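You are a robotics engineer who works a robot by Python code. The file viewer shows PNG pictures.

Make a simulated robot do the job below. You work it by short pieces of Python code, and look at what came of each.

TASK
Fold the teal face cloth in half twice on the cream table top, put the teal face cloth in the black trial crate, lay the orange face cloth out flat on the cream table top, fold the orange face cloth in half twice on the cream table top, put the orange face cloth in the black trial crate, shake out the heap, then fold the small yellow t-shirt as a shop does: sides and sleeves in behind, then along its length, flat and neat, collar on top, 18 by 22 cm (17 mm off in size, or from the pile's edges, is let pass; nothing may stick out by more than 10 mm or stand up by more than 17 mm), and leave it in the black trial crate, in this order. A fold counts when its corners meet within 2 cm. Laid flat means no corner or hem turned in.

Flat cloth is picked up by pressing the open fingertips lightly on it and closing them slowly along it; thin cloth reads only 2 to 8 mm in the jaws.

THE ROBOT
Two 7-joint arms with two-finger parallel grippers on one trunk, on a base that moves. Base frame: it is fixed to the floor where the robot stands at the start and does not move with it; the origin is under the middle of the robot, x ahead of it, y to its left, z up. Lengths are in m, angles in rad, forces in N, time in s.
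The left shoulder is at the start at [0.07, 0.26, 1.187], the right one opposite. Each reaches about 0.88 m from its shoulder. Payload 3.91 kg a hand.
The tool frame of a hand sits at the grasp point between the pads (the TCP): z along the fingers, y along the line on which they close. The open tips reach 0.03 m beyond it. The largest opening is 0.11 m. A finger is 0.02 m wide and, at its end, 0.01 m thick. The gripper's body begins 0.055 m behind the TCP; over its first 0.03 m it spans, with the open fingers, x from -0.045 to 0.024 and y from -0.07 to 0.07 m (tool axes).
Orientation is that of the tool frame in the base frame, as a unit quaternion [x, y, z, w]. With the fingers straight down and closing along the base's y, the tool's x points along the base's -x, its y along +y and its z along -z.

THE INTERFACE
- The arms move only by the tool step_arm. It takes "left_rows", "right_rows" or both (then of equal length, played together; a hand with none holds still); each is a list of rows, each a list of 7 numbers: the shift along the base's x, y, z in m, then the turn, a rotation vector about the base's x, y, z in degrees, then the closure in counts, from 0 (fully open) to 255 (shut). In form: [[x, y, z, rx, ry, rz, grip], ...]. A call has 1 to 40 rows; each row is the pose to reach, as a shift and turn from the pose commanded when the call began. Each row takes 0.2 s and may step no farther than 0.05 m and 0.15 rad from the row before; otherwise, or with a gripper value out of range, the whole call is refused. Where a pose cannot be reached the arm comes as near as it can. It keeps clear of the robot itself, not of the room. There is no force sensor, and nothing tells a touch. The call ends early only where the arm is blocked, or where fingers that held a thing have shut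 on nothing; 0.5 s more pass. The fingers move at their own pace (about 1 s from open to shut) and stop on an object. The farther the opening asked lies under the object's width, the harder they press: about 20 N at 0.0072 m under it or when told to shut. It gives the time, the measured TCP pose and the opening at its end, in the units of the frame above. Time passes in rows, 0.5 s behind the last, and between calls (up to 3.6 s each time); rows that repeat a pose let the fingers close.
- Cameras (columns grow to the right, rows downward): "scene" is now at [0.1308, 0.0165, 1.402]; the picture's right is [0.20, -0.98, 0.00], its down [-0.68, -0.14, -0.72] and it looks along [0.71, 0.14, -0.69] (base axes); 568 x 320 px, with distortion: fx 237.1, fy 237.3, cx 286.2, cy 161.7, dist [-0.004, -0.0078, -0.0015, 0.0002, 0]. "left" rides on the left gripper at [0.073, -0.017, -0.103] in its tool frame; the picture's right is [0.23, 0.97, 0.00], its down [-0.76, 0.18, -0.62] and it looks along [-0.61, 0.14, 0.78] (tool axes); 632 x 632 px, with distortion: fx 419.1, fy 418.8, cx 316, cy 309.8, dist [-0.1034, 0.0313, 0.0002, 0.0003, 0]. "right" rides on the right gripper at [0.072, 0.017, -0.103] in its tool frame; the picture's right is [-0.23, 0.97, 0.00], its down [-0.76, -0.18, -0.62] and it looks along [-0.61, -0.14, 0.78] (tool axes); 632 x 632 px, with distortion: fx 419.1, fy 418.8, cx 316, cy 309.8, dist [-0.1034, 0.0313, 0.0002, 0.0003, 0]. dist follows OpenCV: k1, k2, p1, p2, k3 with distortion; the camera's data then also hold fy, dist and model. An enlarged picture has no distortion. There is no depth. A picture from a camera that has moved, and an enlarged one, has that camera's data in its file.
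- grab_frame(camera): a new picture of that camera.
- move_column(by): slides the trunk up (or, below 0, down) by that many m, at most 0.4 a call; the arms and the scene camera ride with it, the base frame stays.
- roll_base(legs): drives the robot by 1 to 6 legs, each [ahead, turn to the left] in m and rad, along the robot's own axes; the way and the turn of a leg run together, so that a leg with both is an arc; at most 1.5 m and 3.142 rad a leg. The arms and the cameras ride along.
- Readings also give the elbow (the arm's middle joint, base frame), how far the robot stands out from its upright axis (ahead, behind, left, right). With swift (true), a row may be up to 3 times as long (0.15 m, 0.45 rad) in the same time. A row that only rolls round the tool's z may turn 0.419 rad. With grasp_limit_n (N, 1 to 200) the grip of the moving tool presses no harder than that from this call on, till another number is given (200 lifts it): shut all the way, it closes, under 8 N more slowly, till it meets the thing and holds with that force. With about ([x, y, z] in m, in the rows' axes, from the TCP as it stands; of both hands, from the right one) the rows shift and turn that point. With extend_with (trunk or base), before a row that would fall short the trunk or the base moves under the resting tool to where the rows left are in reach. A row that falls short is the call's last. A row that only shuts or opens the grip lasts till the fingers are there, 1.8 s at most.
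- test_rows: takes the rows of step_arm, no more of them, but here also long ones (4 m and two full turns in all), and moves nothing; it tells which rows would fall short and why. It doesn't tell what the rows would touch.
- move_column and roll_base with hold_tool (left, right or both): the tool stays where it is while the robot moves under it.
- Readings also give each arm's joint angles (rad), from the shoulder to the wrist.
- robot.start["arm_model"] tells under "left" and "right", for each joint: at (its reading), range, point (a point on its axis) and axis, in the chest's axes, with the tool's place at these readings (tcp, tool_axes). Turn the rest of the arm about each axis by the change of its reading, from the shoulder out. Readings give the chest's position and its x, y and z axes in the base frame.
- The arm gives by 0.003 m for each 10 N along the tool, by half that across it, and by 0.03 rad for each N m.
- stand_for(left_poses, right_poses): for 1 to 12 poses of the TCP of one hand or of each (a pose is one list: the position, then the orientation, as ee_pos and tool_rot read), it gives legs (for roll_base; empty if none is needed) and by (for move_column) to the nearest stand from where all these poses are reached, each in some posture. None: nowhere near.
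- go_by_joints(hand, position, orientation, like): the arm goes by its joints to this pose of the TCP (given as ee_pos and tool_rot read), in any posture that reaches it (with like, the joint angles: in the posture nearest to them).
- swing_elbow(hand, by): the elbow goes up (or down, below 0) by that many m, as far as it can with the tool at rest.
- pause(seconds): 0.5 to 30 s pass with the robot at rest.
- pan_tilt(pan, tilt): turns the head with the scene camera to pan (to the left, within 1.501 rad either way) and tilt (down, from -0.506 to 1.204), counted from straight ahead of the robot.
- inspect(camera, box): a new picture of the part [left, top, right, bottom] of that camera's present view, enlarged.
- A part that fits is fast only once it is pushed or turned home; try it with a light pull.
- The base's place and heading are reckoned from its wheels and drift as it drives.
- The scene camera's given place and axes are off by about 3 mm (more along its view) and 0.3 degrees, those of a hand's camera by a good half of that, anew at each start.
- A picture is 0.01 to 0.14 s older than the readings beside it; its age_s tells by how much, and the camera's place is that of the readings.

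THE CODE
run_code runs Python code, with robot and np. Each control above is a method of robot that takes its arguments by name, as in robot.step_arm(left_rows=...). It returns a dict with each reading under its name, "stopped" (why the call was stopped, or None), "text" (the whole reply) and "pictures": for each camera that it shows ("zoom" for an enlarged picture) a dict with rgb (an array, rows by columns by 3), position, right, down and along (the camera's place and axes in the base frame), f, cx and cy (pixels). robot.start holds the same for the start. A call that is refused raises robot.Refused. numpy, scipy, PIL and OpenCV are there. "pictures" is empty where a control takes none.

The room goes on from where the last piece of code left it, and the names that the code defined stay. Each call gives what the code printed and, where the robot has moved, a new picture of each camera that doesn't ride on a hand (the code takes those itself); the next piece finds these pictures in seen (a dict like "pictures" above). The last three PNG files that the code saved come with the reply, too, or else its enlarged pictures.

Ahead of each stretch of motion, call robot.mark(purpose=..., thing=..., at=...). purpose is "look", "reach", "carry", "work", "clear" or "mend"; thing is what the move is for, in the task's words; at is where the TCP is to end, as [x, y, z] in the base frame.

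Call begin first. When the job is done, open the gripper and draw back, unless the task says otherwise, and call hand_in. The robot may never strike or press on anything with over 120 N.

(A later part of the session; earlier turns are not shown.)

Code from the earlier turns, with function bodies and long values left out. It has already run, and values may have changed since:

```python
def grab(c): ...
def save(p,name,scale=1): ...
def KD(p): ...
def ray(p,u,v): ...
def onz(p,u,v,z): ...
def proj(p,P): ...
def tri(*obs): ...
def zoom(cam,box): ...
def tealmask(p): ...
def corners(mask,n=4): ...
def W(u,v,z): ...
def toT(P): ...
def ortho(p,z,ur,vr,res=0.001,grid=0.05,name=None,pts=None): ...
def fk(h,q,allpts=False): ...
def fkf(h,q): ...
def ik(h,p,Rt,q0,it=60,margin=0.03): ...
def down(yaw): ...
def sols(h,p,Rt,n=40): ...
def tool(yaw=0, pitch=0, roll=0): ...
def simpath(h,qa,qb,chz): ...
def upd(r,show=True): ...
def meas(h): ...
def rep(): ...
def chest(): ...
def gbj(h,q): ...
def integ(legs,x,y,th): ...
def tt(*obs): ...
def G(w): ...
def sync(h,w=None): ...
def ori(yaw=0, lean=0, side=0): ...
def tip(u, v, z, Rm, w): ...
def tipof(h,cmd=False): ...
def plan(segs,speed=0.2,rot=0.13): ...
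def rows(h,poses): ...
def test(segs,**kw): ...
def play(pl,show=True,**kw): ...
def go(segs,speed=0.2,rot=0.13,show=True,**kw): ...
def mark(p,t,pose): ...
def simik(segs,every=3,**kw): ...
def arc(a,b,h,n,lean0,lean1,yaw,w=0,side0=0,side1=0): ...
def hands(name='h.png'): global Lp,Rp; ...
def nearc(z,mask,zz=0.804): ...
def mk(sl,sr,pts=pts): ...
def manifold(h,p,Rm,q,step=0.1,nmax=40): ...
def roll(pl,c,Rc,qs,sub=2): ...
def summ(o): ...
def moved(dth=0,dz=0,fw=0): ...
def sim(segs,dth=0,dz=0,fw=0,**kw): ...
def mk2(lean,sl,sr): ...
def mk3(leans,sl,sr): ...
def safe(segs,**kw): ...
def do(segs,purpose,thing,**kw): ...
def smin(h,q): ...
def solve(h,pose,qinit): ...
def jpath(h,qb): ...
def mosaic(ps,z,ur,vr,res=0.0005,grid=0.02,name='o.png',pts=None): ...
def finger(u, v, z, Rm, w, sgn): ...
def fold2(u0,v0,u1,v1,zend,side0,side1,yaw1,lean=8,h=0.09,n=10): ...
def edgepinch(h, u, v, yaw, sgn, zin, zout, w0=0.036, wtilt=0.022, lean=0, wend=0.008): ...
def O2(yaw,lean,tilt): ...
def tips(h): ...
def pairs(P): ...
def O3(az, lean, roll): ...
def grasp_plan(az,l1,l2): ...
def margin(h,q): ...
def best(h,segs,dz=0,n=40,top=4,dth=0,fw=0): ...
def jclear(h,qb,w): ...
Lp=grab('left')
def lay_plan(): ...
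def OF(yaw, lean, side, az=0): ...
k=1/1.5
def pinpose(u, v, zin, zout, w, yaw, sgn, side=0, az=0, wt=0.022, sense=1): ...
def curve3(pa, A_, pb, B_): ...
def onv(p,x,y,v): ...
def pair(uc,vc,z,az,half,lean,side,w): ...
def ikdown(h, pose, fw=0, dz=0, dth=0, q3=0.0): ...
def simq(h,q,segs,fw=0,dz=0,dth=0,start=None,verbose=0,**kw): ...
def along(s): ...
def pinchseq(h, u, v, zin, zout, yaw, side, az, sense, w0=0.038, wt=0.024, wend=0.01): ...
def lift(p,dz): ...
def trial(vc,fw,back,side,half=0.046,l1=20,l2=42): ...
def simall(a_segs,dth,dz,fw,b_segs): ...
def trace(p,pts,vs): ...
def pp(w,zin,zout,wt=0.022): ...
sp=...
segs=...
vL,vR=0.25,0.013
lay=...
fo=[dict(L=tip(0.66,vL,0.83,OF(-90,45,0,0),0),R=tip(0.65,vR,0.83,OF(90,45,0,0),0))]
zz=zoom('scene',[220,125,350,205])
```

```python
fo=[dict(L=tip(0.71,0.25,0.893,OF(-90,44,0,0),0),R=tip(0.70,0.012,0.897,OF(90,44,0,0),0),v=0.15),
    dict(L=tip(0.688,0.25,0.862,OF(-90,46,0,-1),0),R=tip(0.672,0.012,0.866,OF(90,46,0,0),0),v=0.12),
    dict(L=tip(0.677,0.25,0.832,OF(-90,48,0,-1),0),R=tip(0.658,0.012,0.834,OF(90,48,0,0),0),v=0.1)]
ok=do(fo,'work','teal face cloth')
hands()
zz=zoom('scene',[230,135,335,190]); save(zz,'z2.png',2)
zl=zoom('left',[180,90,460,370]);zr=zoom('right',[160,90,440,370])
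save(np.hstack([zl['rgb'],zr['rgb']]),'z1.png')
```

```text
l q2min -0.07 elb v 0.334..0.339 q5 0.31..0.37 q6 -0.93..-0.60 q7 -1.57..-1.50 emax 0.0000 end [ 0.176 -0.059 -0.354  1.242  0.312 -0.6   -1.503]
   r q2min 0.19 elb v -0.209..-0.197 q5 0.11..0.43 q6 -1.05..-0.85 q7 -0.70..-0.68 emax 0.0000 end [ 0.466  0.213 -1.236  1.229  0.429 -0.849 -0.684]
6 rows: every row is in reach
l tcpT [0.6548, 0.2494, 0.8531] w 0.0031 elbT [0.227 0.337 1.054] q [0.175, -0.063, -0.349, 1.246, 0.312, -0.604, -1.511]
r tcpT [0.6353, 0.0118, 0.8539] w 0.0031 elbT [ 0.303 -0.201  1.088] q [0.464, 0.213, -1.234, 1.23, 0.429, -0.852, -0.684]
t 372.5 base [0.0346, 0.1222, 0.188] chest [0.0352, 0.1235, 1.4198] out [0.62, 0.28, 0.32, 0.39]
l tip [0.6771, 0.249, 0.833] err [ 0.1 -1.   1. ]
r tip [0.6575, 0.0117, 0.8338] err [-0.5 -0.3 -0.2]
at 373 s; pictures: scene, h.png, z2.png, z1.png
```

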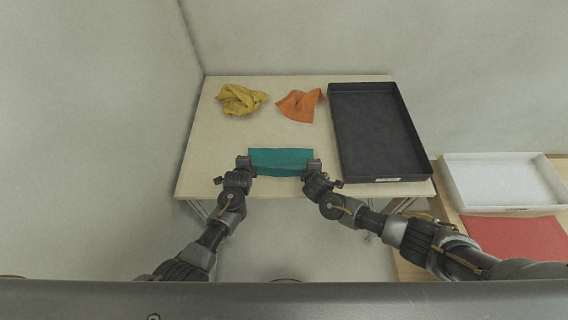

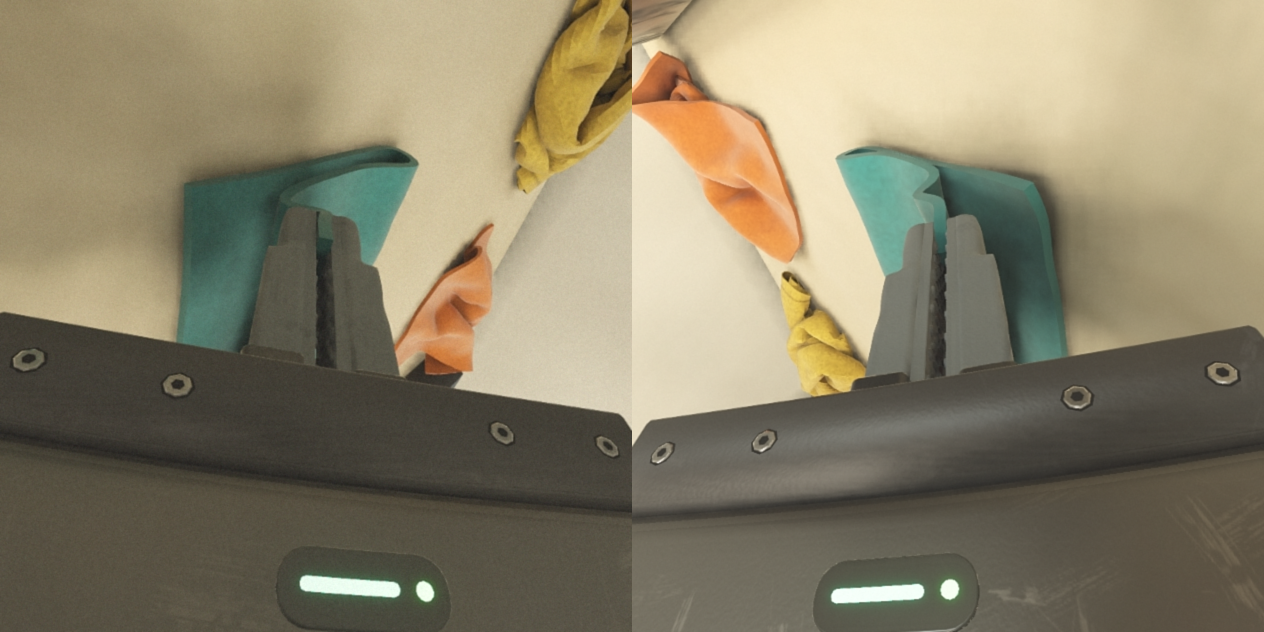

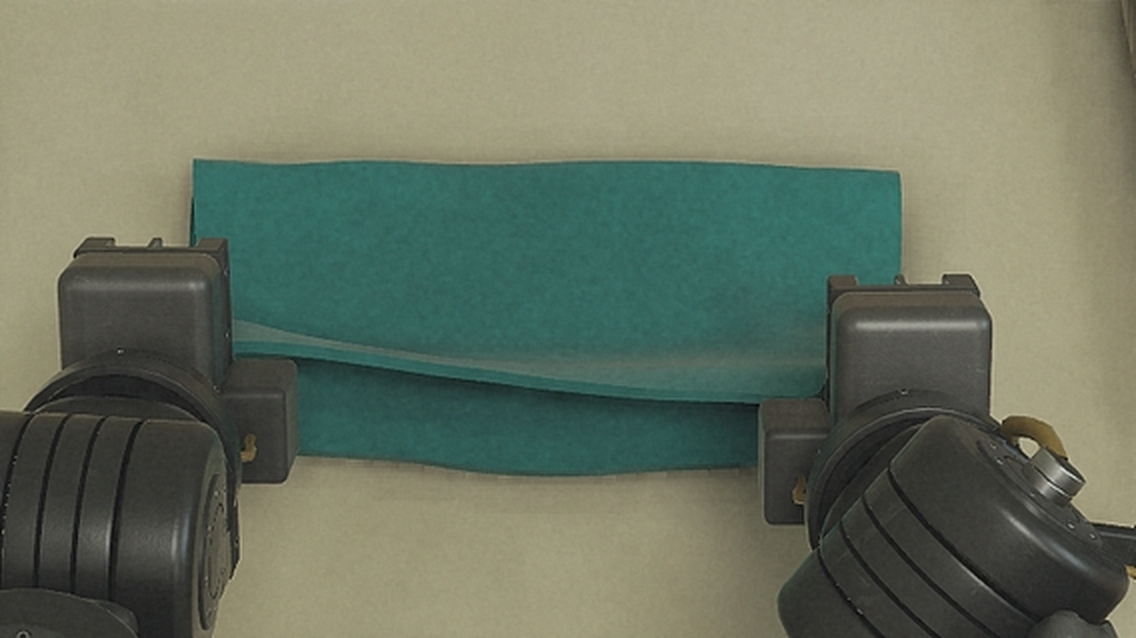

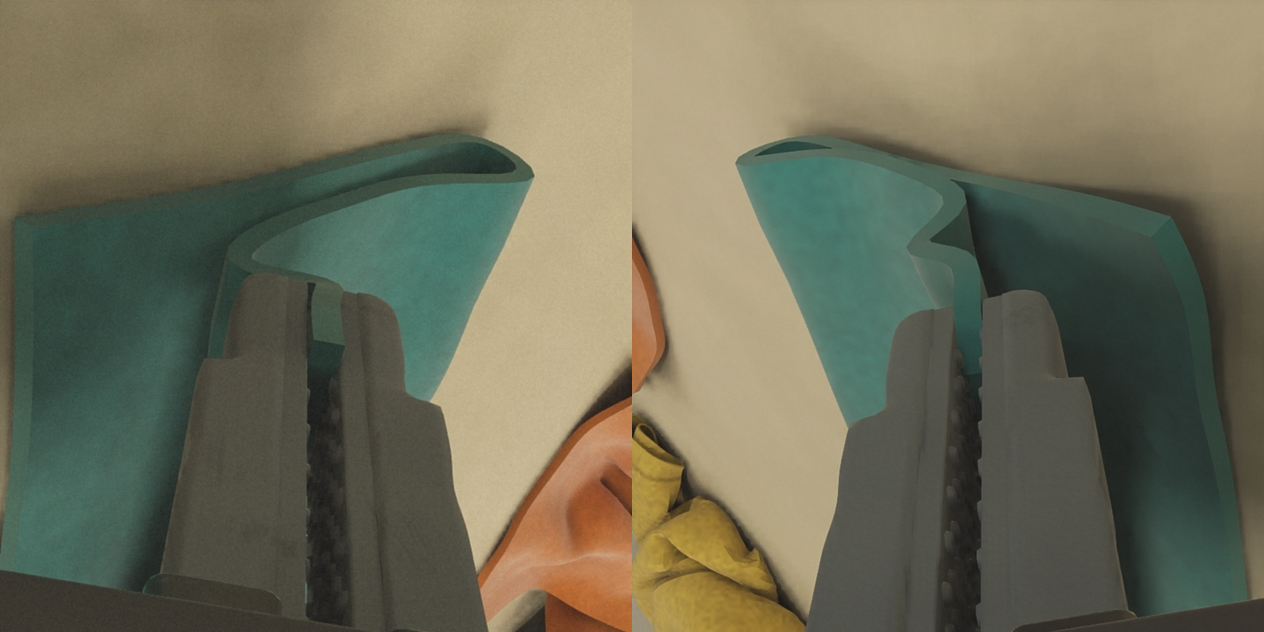

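```python
print('lower corners',toT(onz(zl,33,223,0.8037)),toT(onz(zl,15,215,0.8003)),'|',toT(onz(zr,1152-632,238,0.807)),toT(onz(zr,1172-632,217,0.804)))
trace(zl,[(327,342),(327,315),(327,288),(300,274),(260,268),(238,253),(255,232),(300,210),(360,190),(420,180),(490,180),(524,173),(512,154),(470,138),(430,142),(330,168),(200,193),(25,219)],[0.262,0.262,0.263])
print()
trace(zr,[(x-632,y) for x,y in [(968,345),(966,300),(965,265),(945,250),(918,246),(935,228),(955,205),(945,186),(890,165),(830,152),(780,156),(745,160),(770,146),(810,139),(860,147),(940,170),(1050,196),(1162,227)]],[-0.002,-0.002,-0.003])
mosaic([zz],0.81,(0.62,0.80),(-0.03,0.29),res=0.0003)
```

```text
lower corners [0.644 0.264 0.804] [0.643 0.264 0.8  ] | [0.643 0.002 0.807] [ 0.641 -0.001  0.804]
[0.663 0.262 0.846] 0.0
[0.669 0.262 0.841] 0.008
[0.676 0.262 0.835] 0.0169
[0.675 0.262 0.83 ] 0.0221
[0.67  0.262 0.825] 0.0286
[0.671 0.262 0.82 ] 0.0338
[0.679 0.262 0.815] 0.0435
[0.694 0.262 0.812] 0.059
[0.714 0.262 0.81 ] 0.0792
[0.733 0.262 0.811] 0.098
[0.751 0.262 0.817] 0.1174
[0.765 0.262 0.818] 0.1312
[0.773 0.262 0.809] 0.1431
[0.77  0.263 0.798] 0.154
[0.755 0.263 0.797] 0.1695
[0.715 0.263 0.801] 0.2097
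[0.679 0.263 0.801] 0.2455
[0.645 0.263 0.8  ] 0.2796

[ 0.641 -0.002  0.849] 0.0
[ 0.651 -0.002  0.84 ] 0.0139
[ 0.661 -0.002  0.832] 0.0264
[ 0.669 -0.002  0.829] 0.0349
[ 0.675 -0.002  0.83 ] 0.0415
[ 0.678 -0.002  0.823] 0.0484
[ 0.683 -0.002  0.815] 0.0579
[ 0.693 -0.002  0.809] 0.0695
[ 0.717 -0.002  0.804] 0.0942
[ 0.743 -0.002  0.803] 0.1202
[ 0.757 -0.002  0.808] 0.1352
[ 0.766 -0.002  0.813] 0.1456
[ 0.767 -0.002  0.805] 0.154
[ 0.757 -0.003  0.799] 0.1656
[ 0.734 -0.003  0.8  ] 0.1886
[ 0.699 -0.003  0.805] 0.2244
[ 0.664 -0.003  0.808] 0.259
[ 0.637 -0.003  0.812] 0.287
at 373 s; pictures: o.png
```

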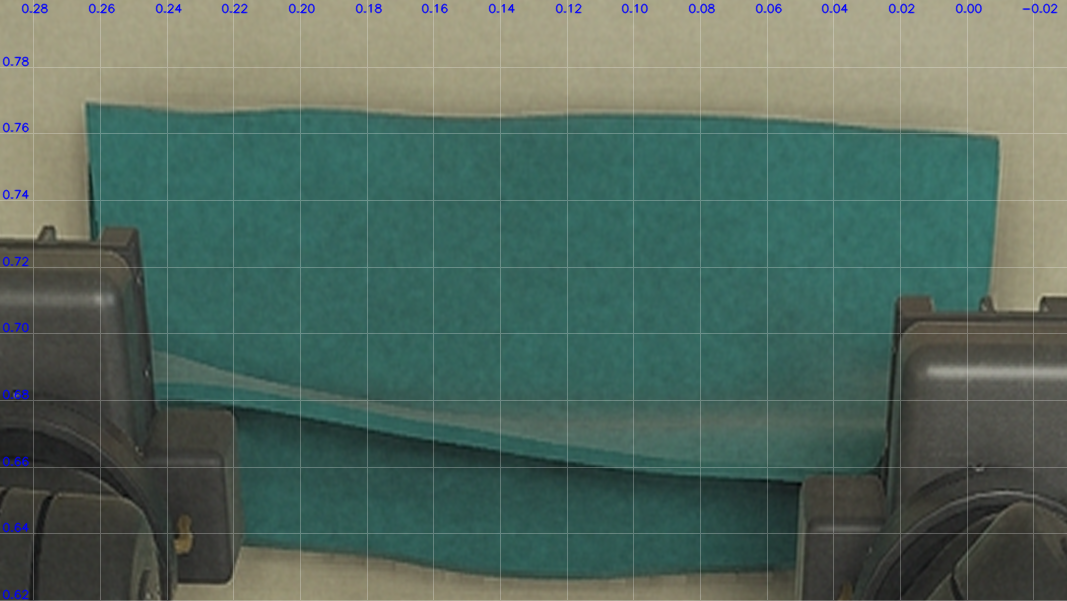

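```python
def two(ul,zl_,ur,zr_,lean,vl=0.25,vr=0.012,**kw): return dict(L=tip(ul,vl,zl_,OF(-90,lean,0,0),0),R=tip(ur,vr,zr_,OF(90,lean,0,0),0),**kw)
segs=[two(0.715,0.89,0.71,0.895,45,v=0.15),two(0.765,0.905,0.775,0.905,42,v=0.15),two(0.78,0.885,0.795,0.878,42,v=0.12),two(0.74,0.865,0.745,0.862,44,v=0.12),two(0.70,0.858,0.695,0.858,46,v=0.1),two(0.676,0.845,0.668,0.845,48,v=0.08)]
ok=do(segs,'mend','teal face cloth')
hands()
zz=zoom('scene',[230,135,335,190]); save(zz,'z2.png',2)
zl=zoom('left',[180,90,460,370]);zr=zoom('right',[160,90,440,370])
save(np.hstack([zl['rgb'],zr['rgb']]),'z1.png')
mosaic([zz],0.81,(0.62,0.80),(-0.03,0.29),res=0.0003)
```

```text
l q2min -0.12 elb v 0.319..0.336 q5 0.25..0.35 q6 -0.87..-0.64 q7 -1.56..-1.51 emax 0.0003 end [ 0.166 -0.071 -0.349  1.293  0.349 -0.638 -1.538]
   r q2min 0.01 elb v -0.203..-0.129 q5 -0.02..0.41 q6 -0.98..-0.73 q7 -0.72..-0.67 emax 0.0001 end [ 0.467  0.206 -1.187  1.24   0.41  -0.858 -0.719]
16 rows: every row is in reach
l tcpT [0.6542, 0.2489, 0.8659] w 0.0031 elbT [0.224 0.336 1.053] q [0.169, -0.065, -0.365, 1.293, 0.356, -0.644, -1.525]
r tcpT [0.6453, 0.012, 0.865] w 0.0031 elbT [ 0.304 -0.198  1.088] q [0.464, 0.206, -1.187, 1.241, 0.417, -0.857, -0.724]
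t 376.2 base [0.0346, 0.1222, 0.188] chest [0.0349, 0.1236, 1.4195] out [0.62, 0.28, 0.32, 0.39]
l tip [0.6765, 0.2489, 0.8458] err [ 0.5 -1.1  0.8]
r tip [0.6676, 0.0119, 0.845] err [-0.4 -0.1 -0. ]
at 376 s; pictures: scene, z2.png, z1.png, o.png
```

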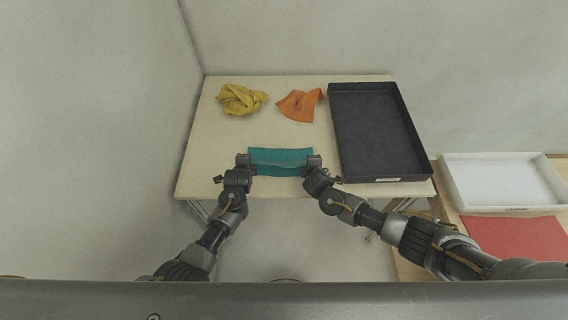

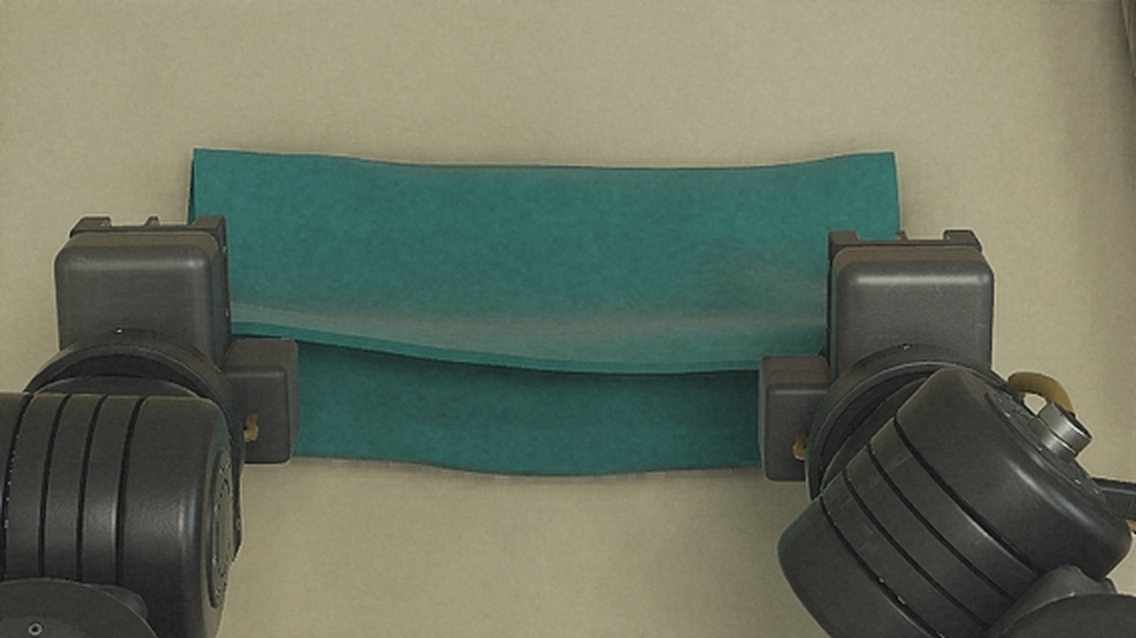

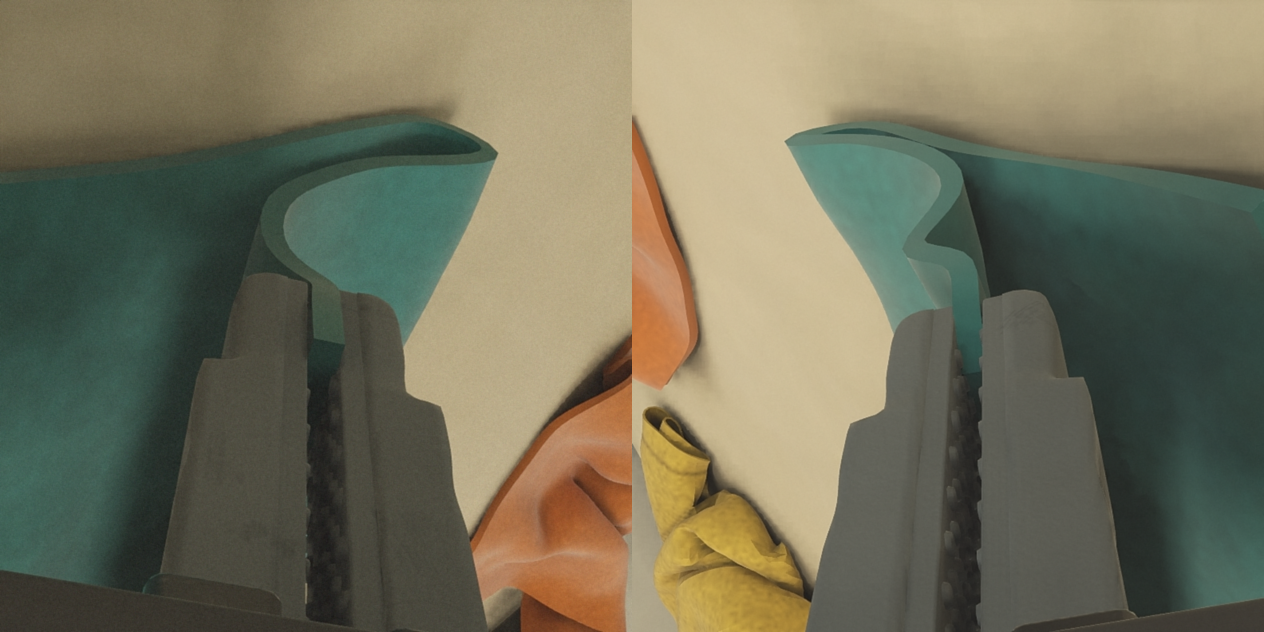

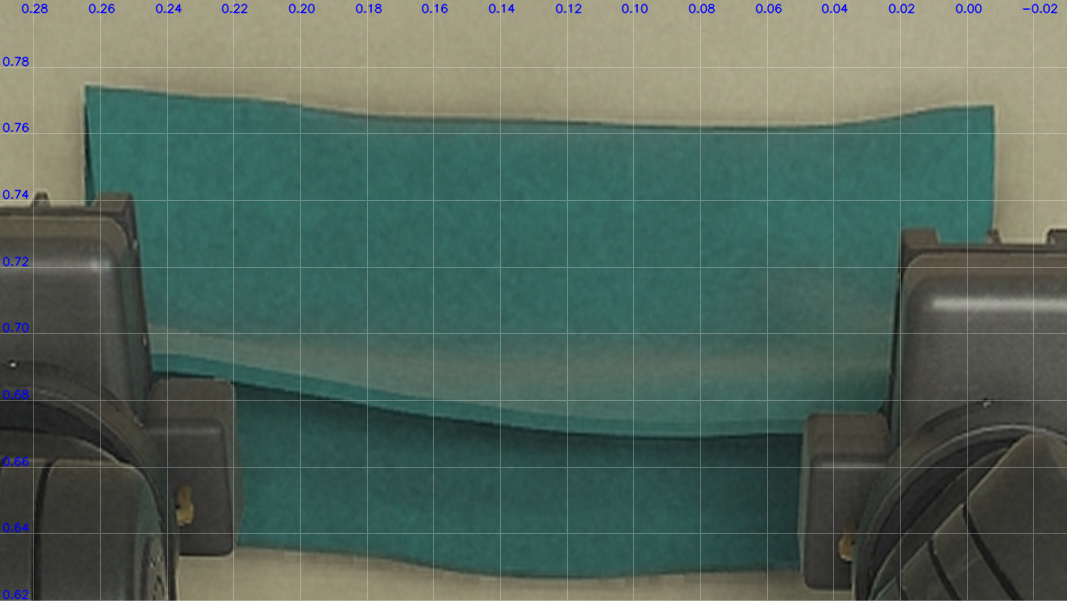

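```python
segs=[two(0.669,0.83,0.660,0.831,49,v=0.06),two(0.665,0.8165,0.657,0.819,50,vl=0.251,vr=0.013,v=0.05)]
ok=do(segs,'work','teal face cloth')
hands()
zz=zoom('scene',[230,135,335,190]); save(zz,'z2.png',2)
zl=zoom('left',[180,90,460,370]);zr=zoom('right',[160,90,440,370])
save(np.hstack([zl['rgb'],zr['rgb']]),'z1.png')
mosaic([zz],0.81,(0.62,0.80),(-0.03,0.29),res=0.0003)
```

```text
l q2min -0.06 elb v 0.337..0.337 q5 0.34..0.35 q6 -0.61..-0.50 q7 -1.51..-1.49 emax 0.0002 end [ 0.147 -0.062 -0.366  1.205  0.338 -0.504 -1.488]
   r q2min 0.18 elb v -0.197..-0.188 q5 0.43..0.48 q6 -0.83..-0.76 q7 -0.72..-0.71 emax 0.0002 end [ 0.442  0.18  -1.237  1.146  0.484 -0.761 -0.711]
4 rows: every row is in reach
l tcpT [0.6419, 0.2502, 0.8361] w 0.0031 elbT [0.216 0.337 1.051] q [0.147, -0.063, -0.37, 1.208, 0.342, -0.511, -1.487]
r tcpT [0.6337, 0.0129, 0.838] w 0.0031 elbT [ 0.295 -0.188  1.082] q [0.44, 0.178, -1.236, 1.147, 0.489, -0.759, -0.712]
t 377.6 base [0.0346, 0.1222, 0.188] chest [0.0352, 0.1236, 1.4195] out [0.61, 0.28, 0.32, 0.38]
l tip [0.6649, 0.2502, 0.8168] err [-0.1 -0.8  0.3]
r tip [0.6567, 0.0129, 0.8187] err [-0.3 -0.1 -0.3]
at 378 s; pictures: scene, z2.png, z1.png, o.png
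```

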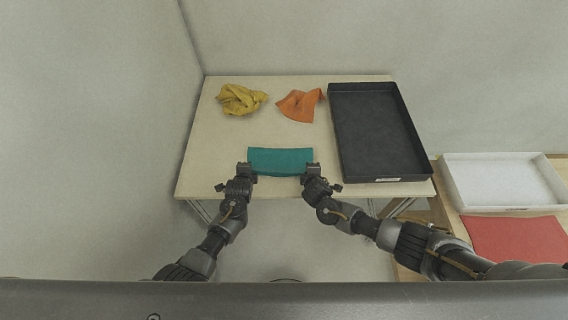

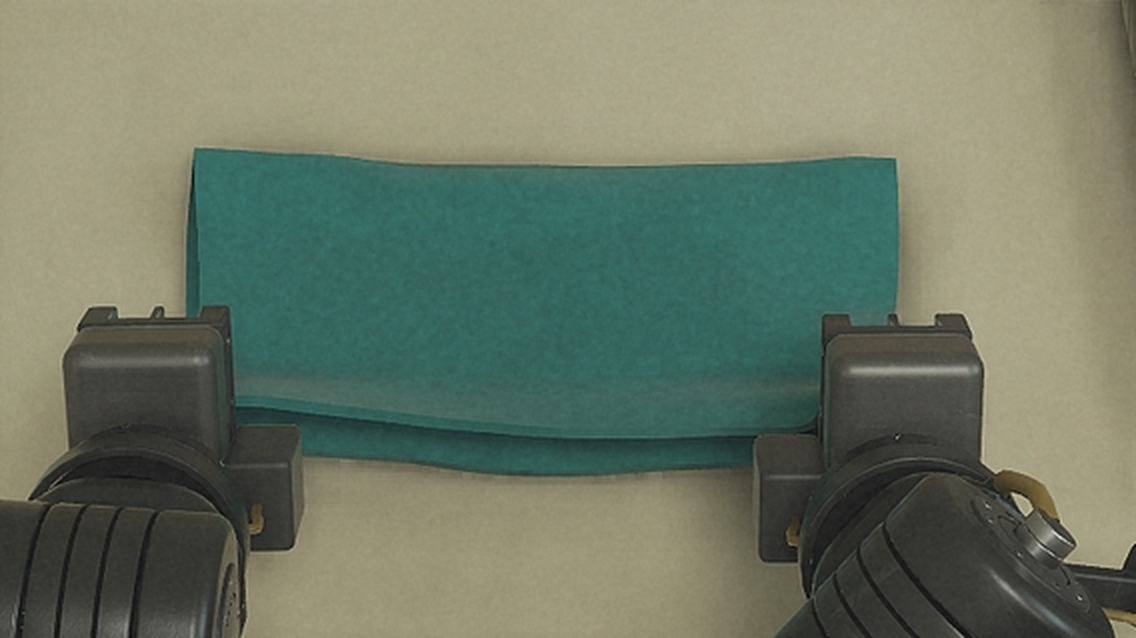

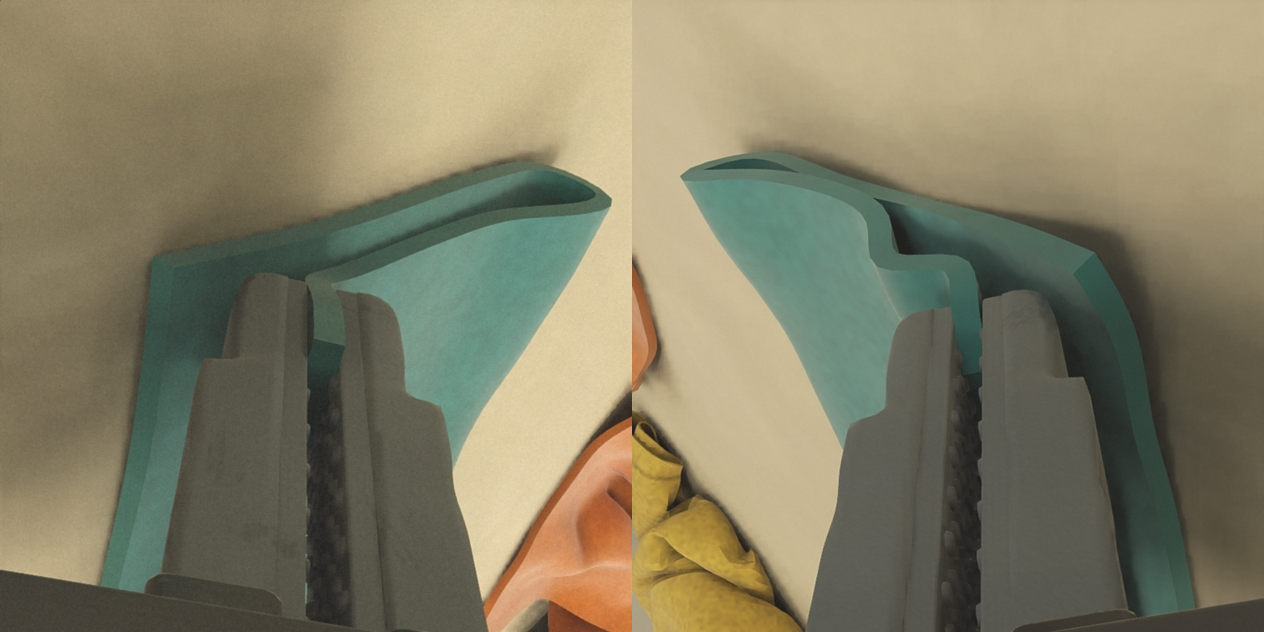

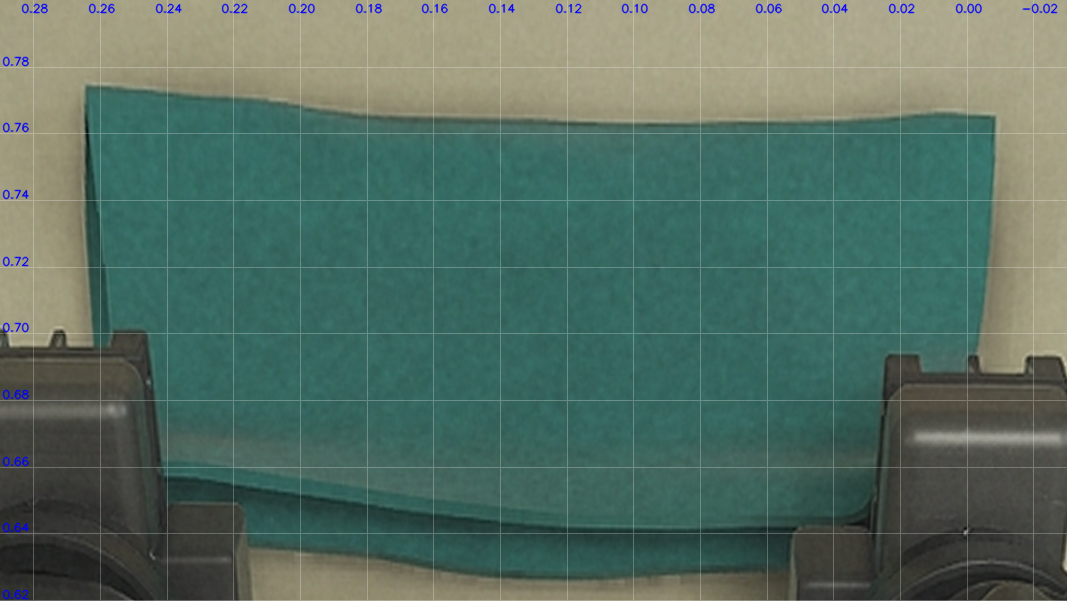

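```python
Ol=OF(-90,50,0,0);Or=OF(90,50,0,0)
fl=np.array([0.664,0.251]);fr=np.array([0.656,0.013])
op=[dict(L=finger(*fl,0.8155,Ol,0.02,-1),R=finger(*fr,0.8178,Or,0.02,1),n=2),
    dict(L=finger(fl[0]-0.004,fl[1],0.8158,Ol,0.03,-1),R=finger(fr[0]-0.004,fr[1],0.818,Or,0.03,1),n=1),
    dict(L=finger(fl[0]-0.04,fl[1]+0.003,0.821,Ol,0.034,-1),R=finger(fr[0]-0.04,fr[1]-0.003,0.824,Or,0.034,1),v=0.08),
    dict(L=tip(0.63,0.28,0.865,OF(-90,35,0,0),0.036),R=tip(0.62,-0.005,0.87,OF(80,30,0,0),0.05),v=0.14)]
do(op,'clear','teal face cloth')
hands()
zz=zoom('scene',[230,135,335,190]); save(zz,'z2.png',2)
mosaic([zz],0.807,(0.60,0.80),(-0.03,0.29),res=0.0003)
```

```text
l q2min -0.06 elb v 0.338..0.356 q5 0.34..0.38 q6 -1.05..-0.51 q7 -1.59..-1.49 emax 0.0002 end [ 0.117 -0.016 -0.325  1.547  0.355 -1.054 -1.59 ]
   r q2min 0.18 elb v -0.219..-0.189 q5 0.01..0.59 q6 -1.24..-0.77 q7 -0.78..-0.66 emax 0.0003 end [ 0.319  0.18  -0.741  1.514  0.008 -1.238 -0.658]
9 rows: every row is in reach
l tcpT [0.6125, 0.2797, 0.8906] w 0.036 elbT [0.206 0.354 1.048] q [0.117, -0.023, -0.323, 1.548, 0.372, -1.059, -1.611]
r tcpT [0.6045, -0.0048, 0.8964] w 0.0496 elbT [ 0.263 -0.194  1.069] q [0.312, 0.175, -0.73, 1.515, 0.016, -1.239, -0.675]
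t 379.9 base [0.0346, 0.1222, 0.188] chest [0.035, 0.1239, 1.4199] out [0.59, 0.28, 0.32, 0.38]
l tip [0.6296, 0.2797, 0.866] err [-0.4 -0.3  1. ]
r tip [0.6195, -0.0047, 0.8704] err [-0.5  0.3  0.4]
at 380 s; pictures: scene, h.png, z2.png, o.png
```

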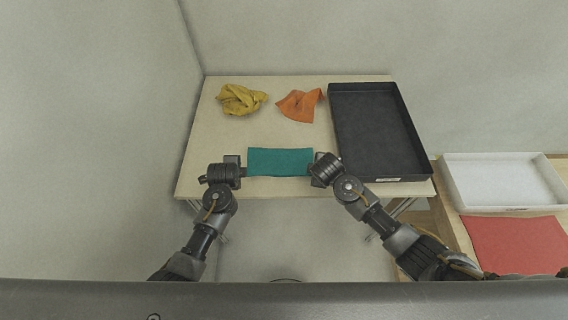

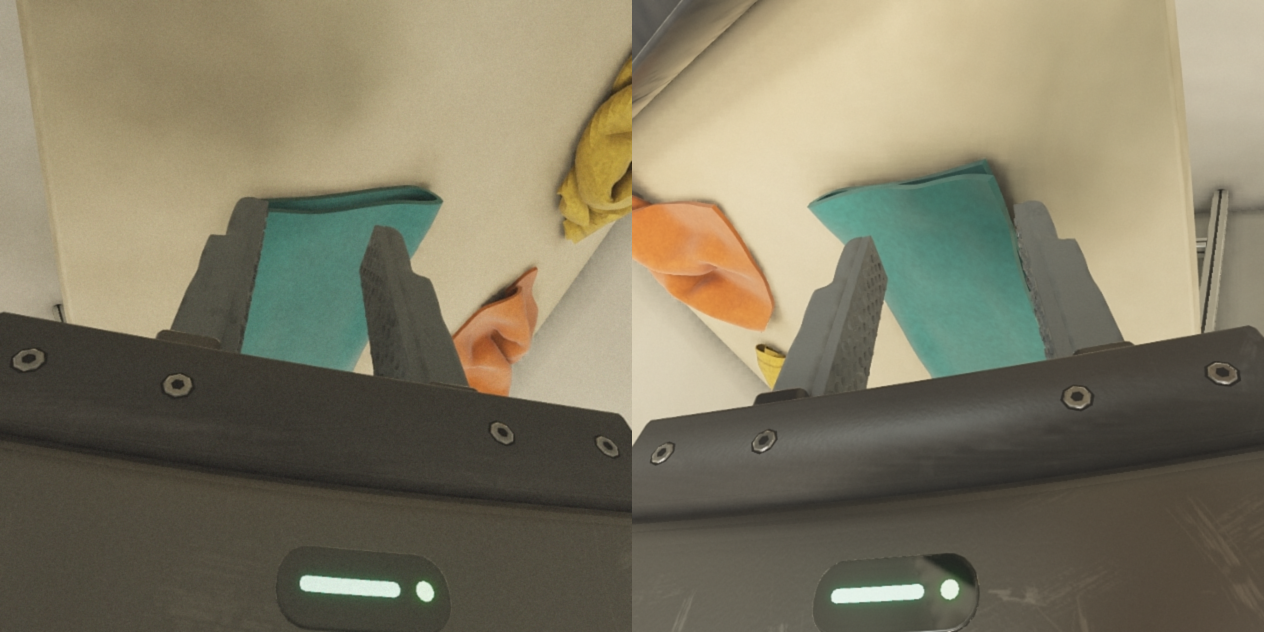

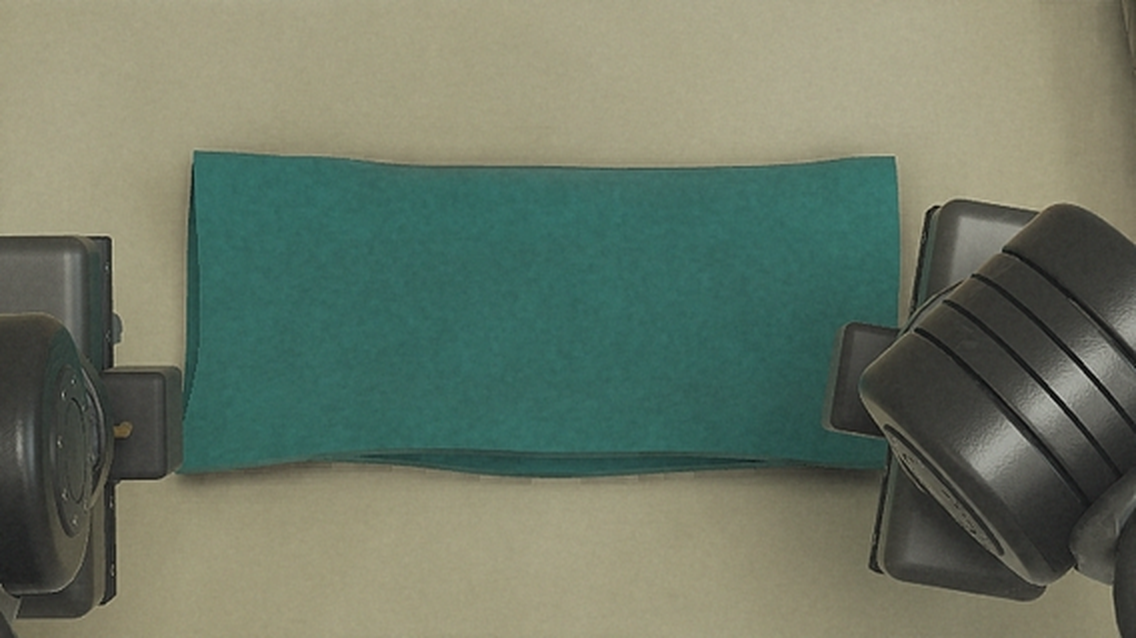

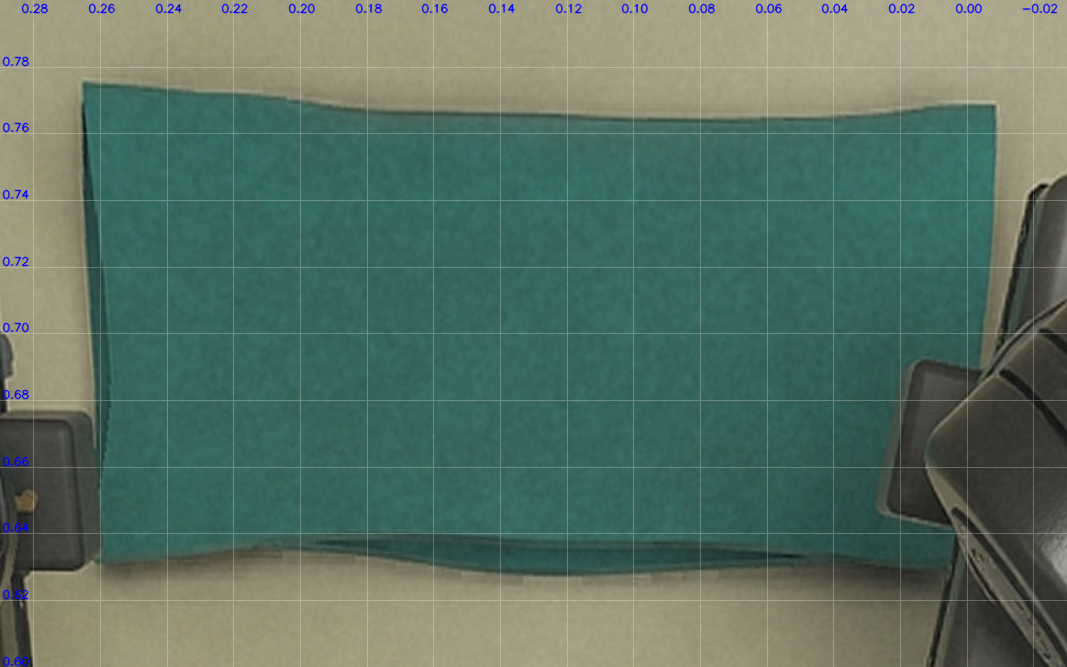

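```python
zr=zoom('right',[310,130,400,220]);save(zr,'z1.png',1.5)
z2=zoom('scene',[240,167,260,183]);z3=zoom('scene',[302,167,322,183]);save(np.hstack([z2['rgb'],z3['rgb']]),'z2.png')
```

```text
at 380 s; pictures: z1.png, z2.png
```

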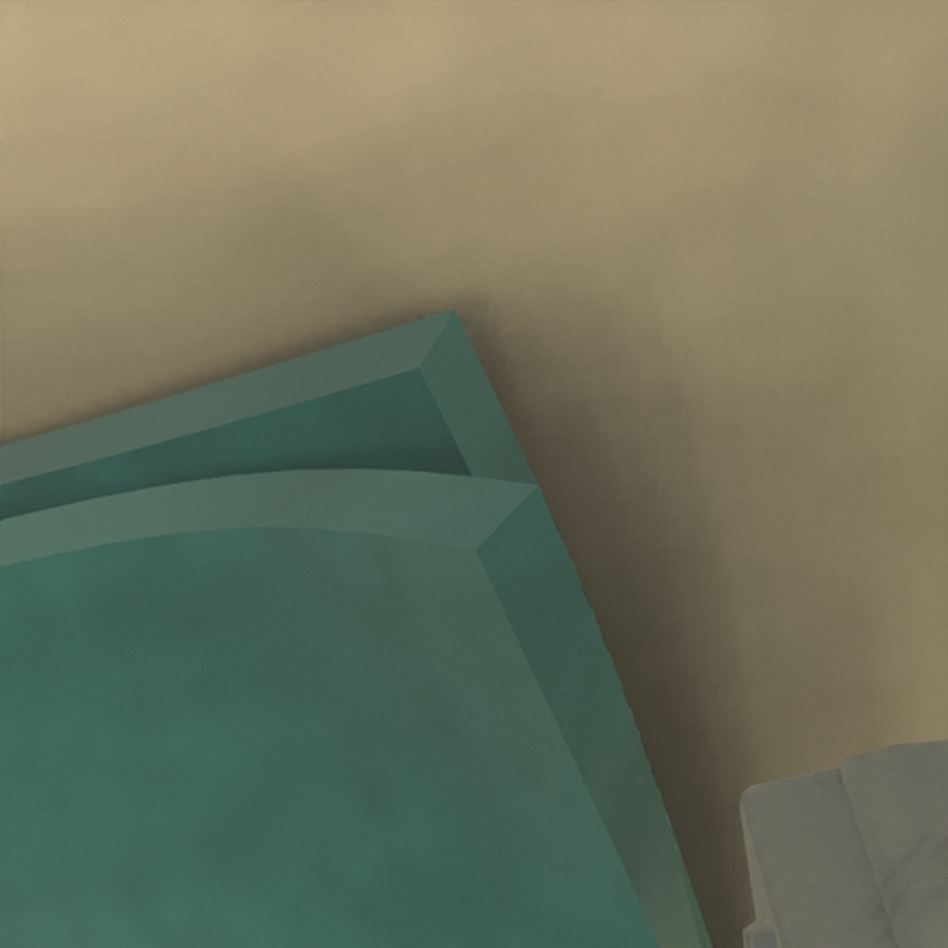

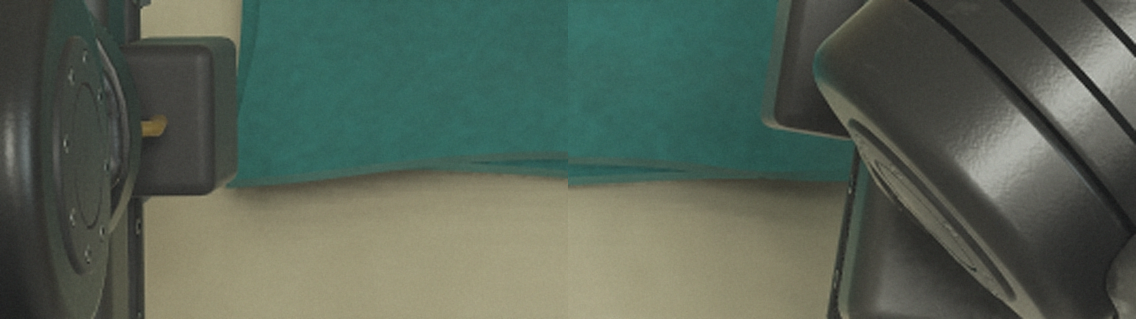

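```python
print('bottom',[toT(onz(zr,420*k,369*k,z_)) for z_ in (0.804,0.807)],'top',[toT(onz(zr,478*k,550*k,z_)) for z_ in (0.810,0.814)])
for vp in (0.13,):
  for ub_,lean in ((0,12),(0.10,4),(0.13,0)):
    Rm=OF(0,lean,0);p=tip(0.715,vp,0.806,Rm,0.07)
    print(ub_,lean,ikdown('right',p,ub_),ikdown('left',p,ub_))
```

```text
bottom [array([ 0.639, -0.003,  0.804]), array([ 0.637, -0.004,  0.807])] top [array([0.635, 0.004, 0.81 ]), array([0.632, 0.002, 0.814])]
0 12 (None, None) (None, None)
0.1 4 (array([ 0.689, -0.274, -0.602,  0.52 , -0.37 , -1.149,  0.966]), array([ 0.475, -0.033,  1.159])) (array([ 0.673, -0.138, -0.642,  0.666, -0.662, -1.155,  1.243]), array([0.483, 0.298, 1.144]))
0.13 0 (array([ 0.626, -0.254, -0.559,  0.638, -0.471, -1.262,  1.033]), array([ 0.49 , -0.041,  1.142])) (array([ 0.642, -0.131, -0.599,  0.716, -0.817, -1.219,  1.361]), array([0.505, 0.301, 1.137]))
at 380 s; pictures: none, as the robot has not moved
```

```python
hov=tip(0.715,0.1275,0.83,OF(0,0,0),0.07)
robot.mark(purpose='reach',thing='teal face cloth',at=hov[0].tolist())
r=robot.roll_base(legs=[[0.13,0]]);upd(r,False);print(r['stopped']);sync('left');sync('right')
zz=zoom('scene',[225,160,340,222]);mosaic([zz],0.807,(0.60,0.80),(-0.03,0.29),res=0.0003)
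segs=[dict(R=tip(0.725,0.07,0.86,OF(35,8,4),0.07),L=tip(0.77,0.32,0.89,OF(-90,30,0,0),0.036)),dict(R=hov)]
safe(segs+[dict(R=tip(0.715,0.1275,0.806,OF(0,0,0),0.07))])
```

```text
None
   l q2min -0.02 elb v 0.353..0.358 q5 0.24..0.35 q6 -1.24..-1.08 q7 -1.63..-1.61 emax 0.0002 end [ 0.17  -0.015 -0.172  1.588  0.244 -1.236 -1.635]
   r q2min -0.37 elb v -0.176..-0.003 q5 0.04..0.47 q6 -1.49..-1.29 q7 -0.63..0.22 emax 0.0003 end [ 0.537 -0.371 -0.404  0.671  0.316 -1.298  0.218]
13 rows: every row is in reach
at 381 s; pictures: scene, o.png
```

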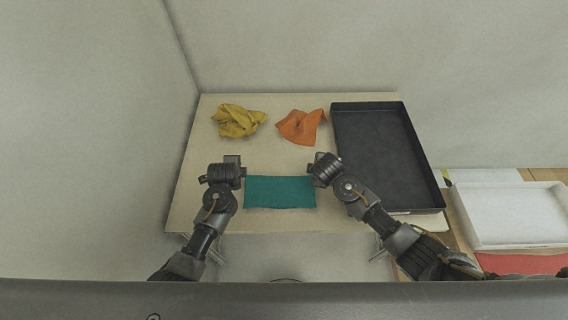

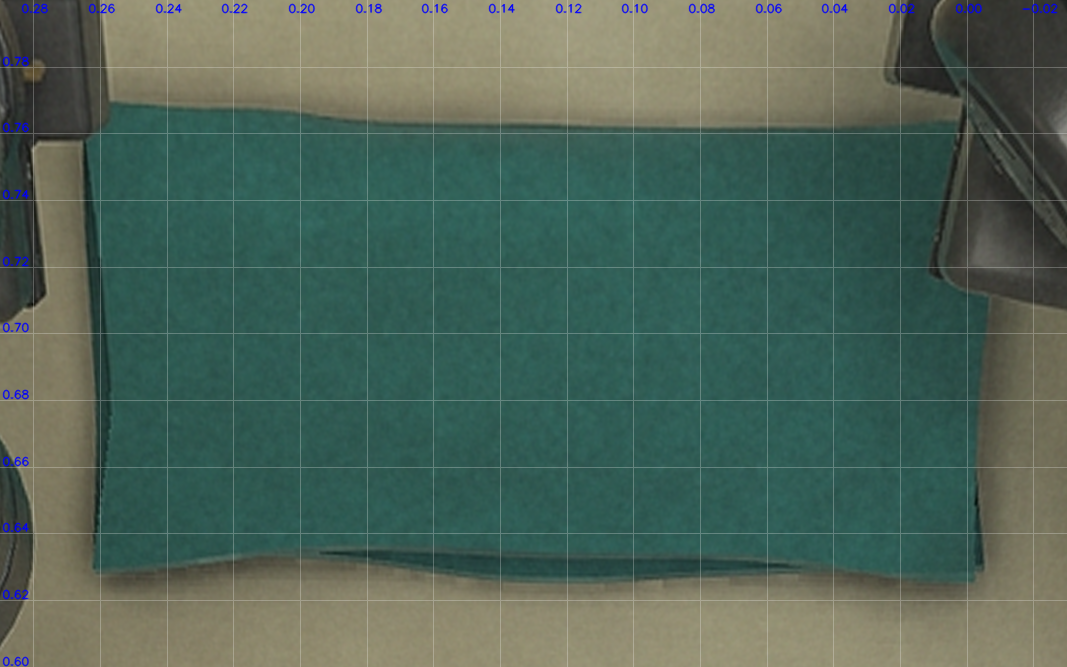

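```python
Oc=OF(-0.7,0,0)
segs=[dict(R=tip(0.72,0.07,0.86,OF(35,8,4),0.07),L=tip(0.77,0.32,0.89,OF(-90,30,0,0),0.036)),dict(R=tip(0.712,0.1275,0.818,Oc,0.07))]
do(segs,'reach','teal face cloth');tips('right')
hands()
zz=zoom('scene',[225,160,340,222]);save(zz,'z2.png',2)
mosaic([Lp],0.807,(0.60,0.80),(-0.03,0.29),res=0.0003)
```

```text
l q2min -0.02 elb v 0.353..0.358 q5 0.24..0.35 q6 -1.24..-1.08 q7 -1.63..-1.61 emax 0.0002 end [ 0.17  -0.015 -0.172  1.588  0.244 -1.236 -1.635]
   r q2min -0.37 elb v -0.176..-0.003 q5 0.04..0.47 q6 -1.50..-1.29 q7 -0.63..0.16 emax 0.0002 end [ 0.512 -0.371 -0.426  0.751  0.402 -1.353  0.159]
12 rows: every row is in reach
l tcpT [0.7568, 0.32, 0.9144] w 0.036 elbT [0.356 0.361 1.053] q [0.169, -0.009, -0.182, 1.588, 0.244, -1.234, -1.627]
r tcpT [0.7135, 0.1278, 0.8468] w 0.0707 elbT [ 0.49  -0.049  1.139] q [0.62, -0.236, -0.562, 0.702, -0.572, -1.3, 1.147]
t 385.5 base [0.1648, 0.1463, 0.191] chest [0.1632, 0.1476, 1.4203] out [0.6, 0.28, 0.32, 0.33]
l tip [0.7717, 0.3201, 0.8884] err [ 1.7  0.1 -1.6]
r tip [0.7136, 0.1276, 0.8168] err [ 1.6  0.1 -1.2]
+y finger [0.7142, 0.163, 0.8166] -y finger [0.713, 0.0923, 0.817]
at 386 s; pictures: scene, h.png, z2.png, o.png
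```

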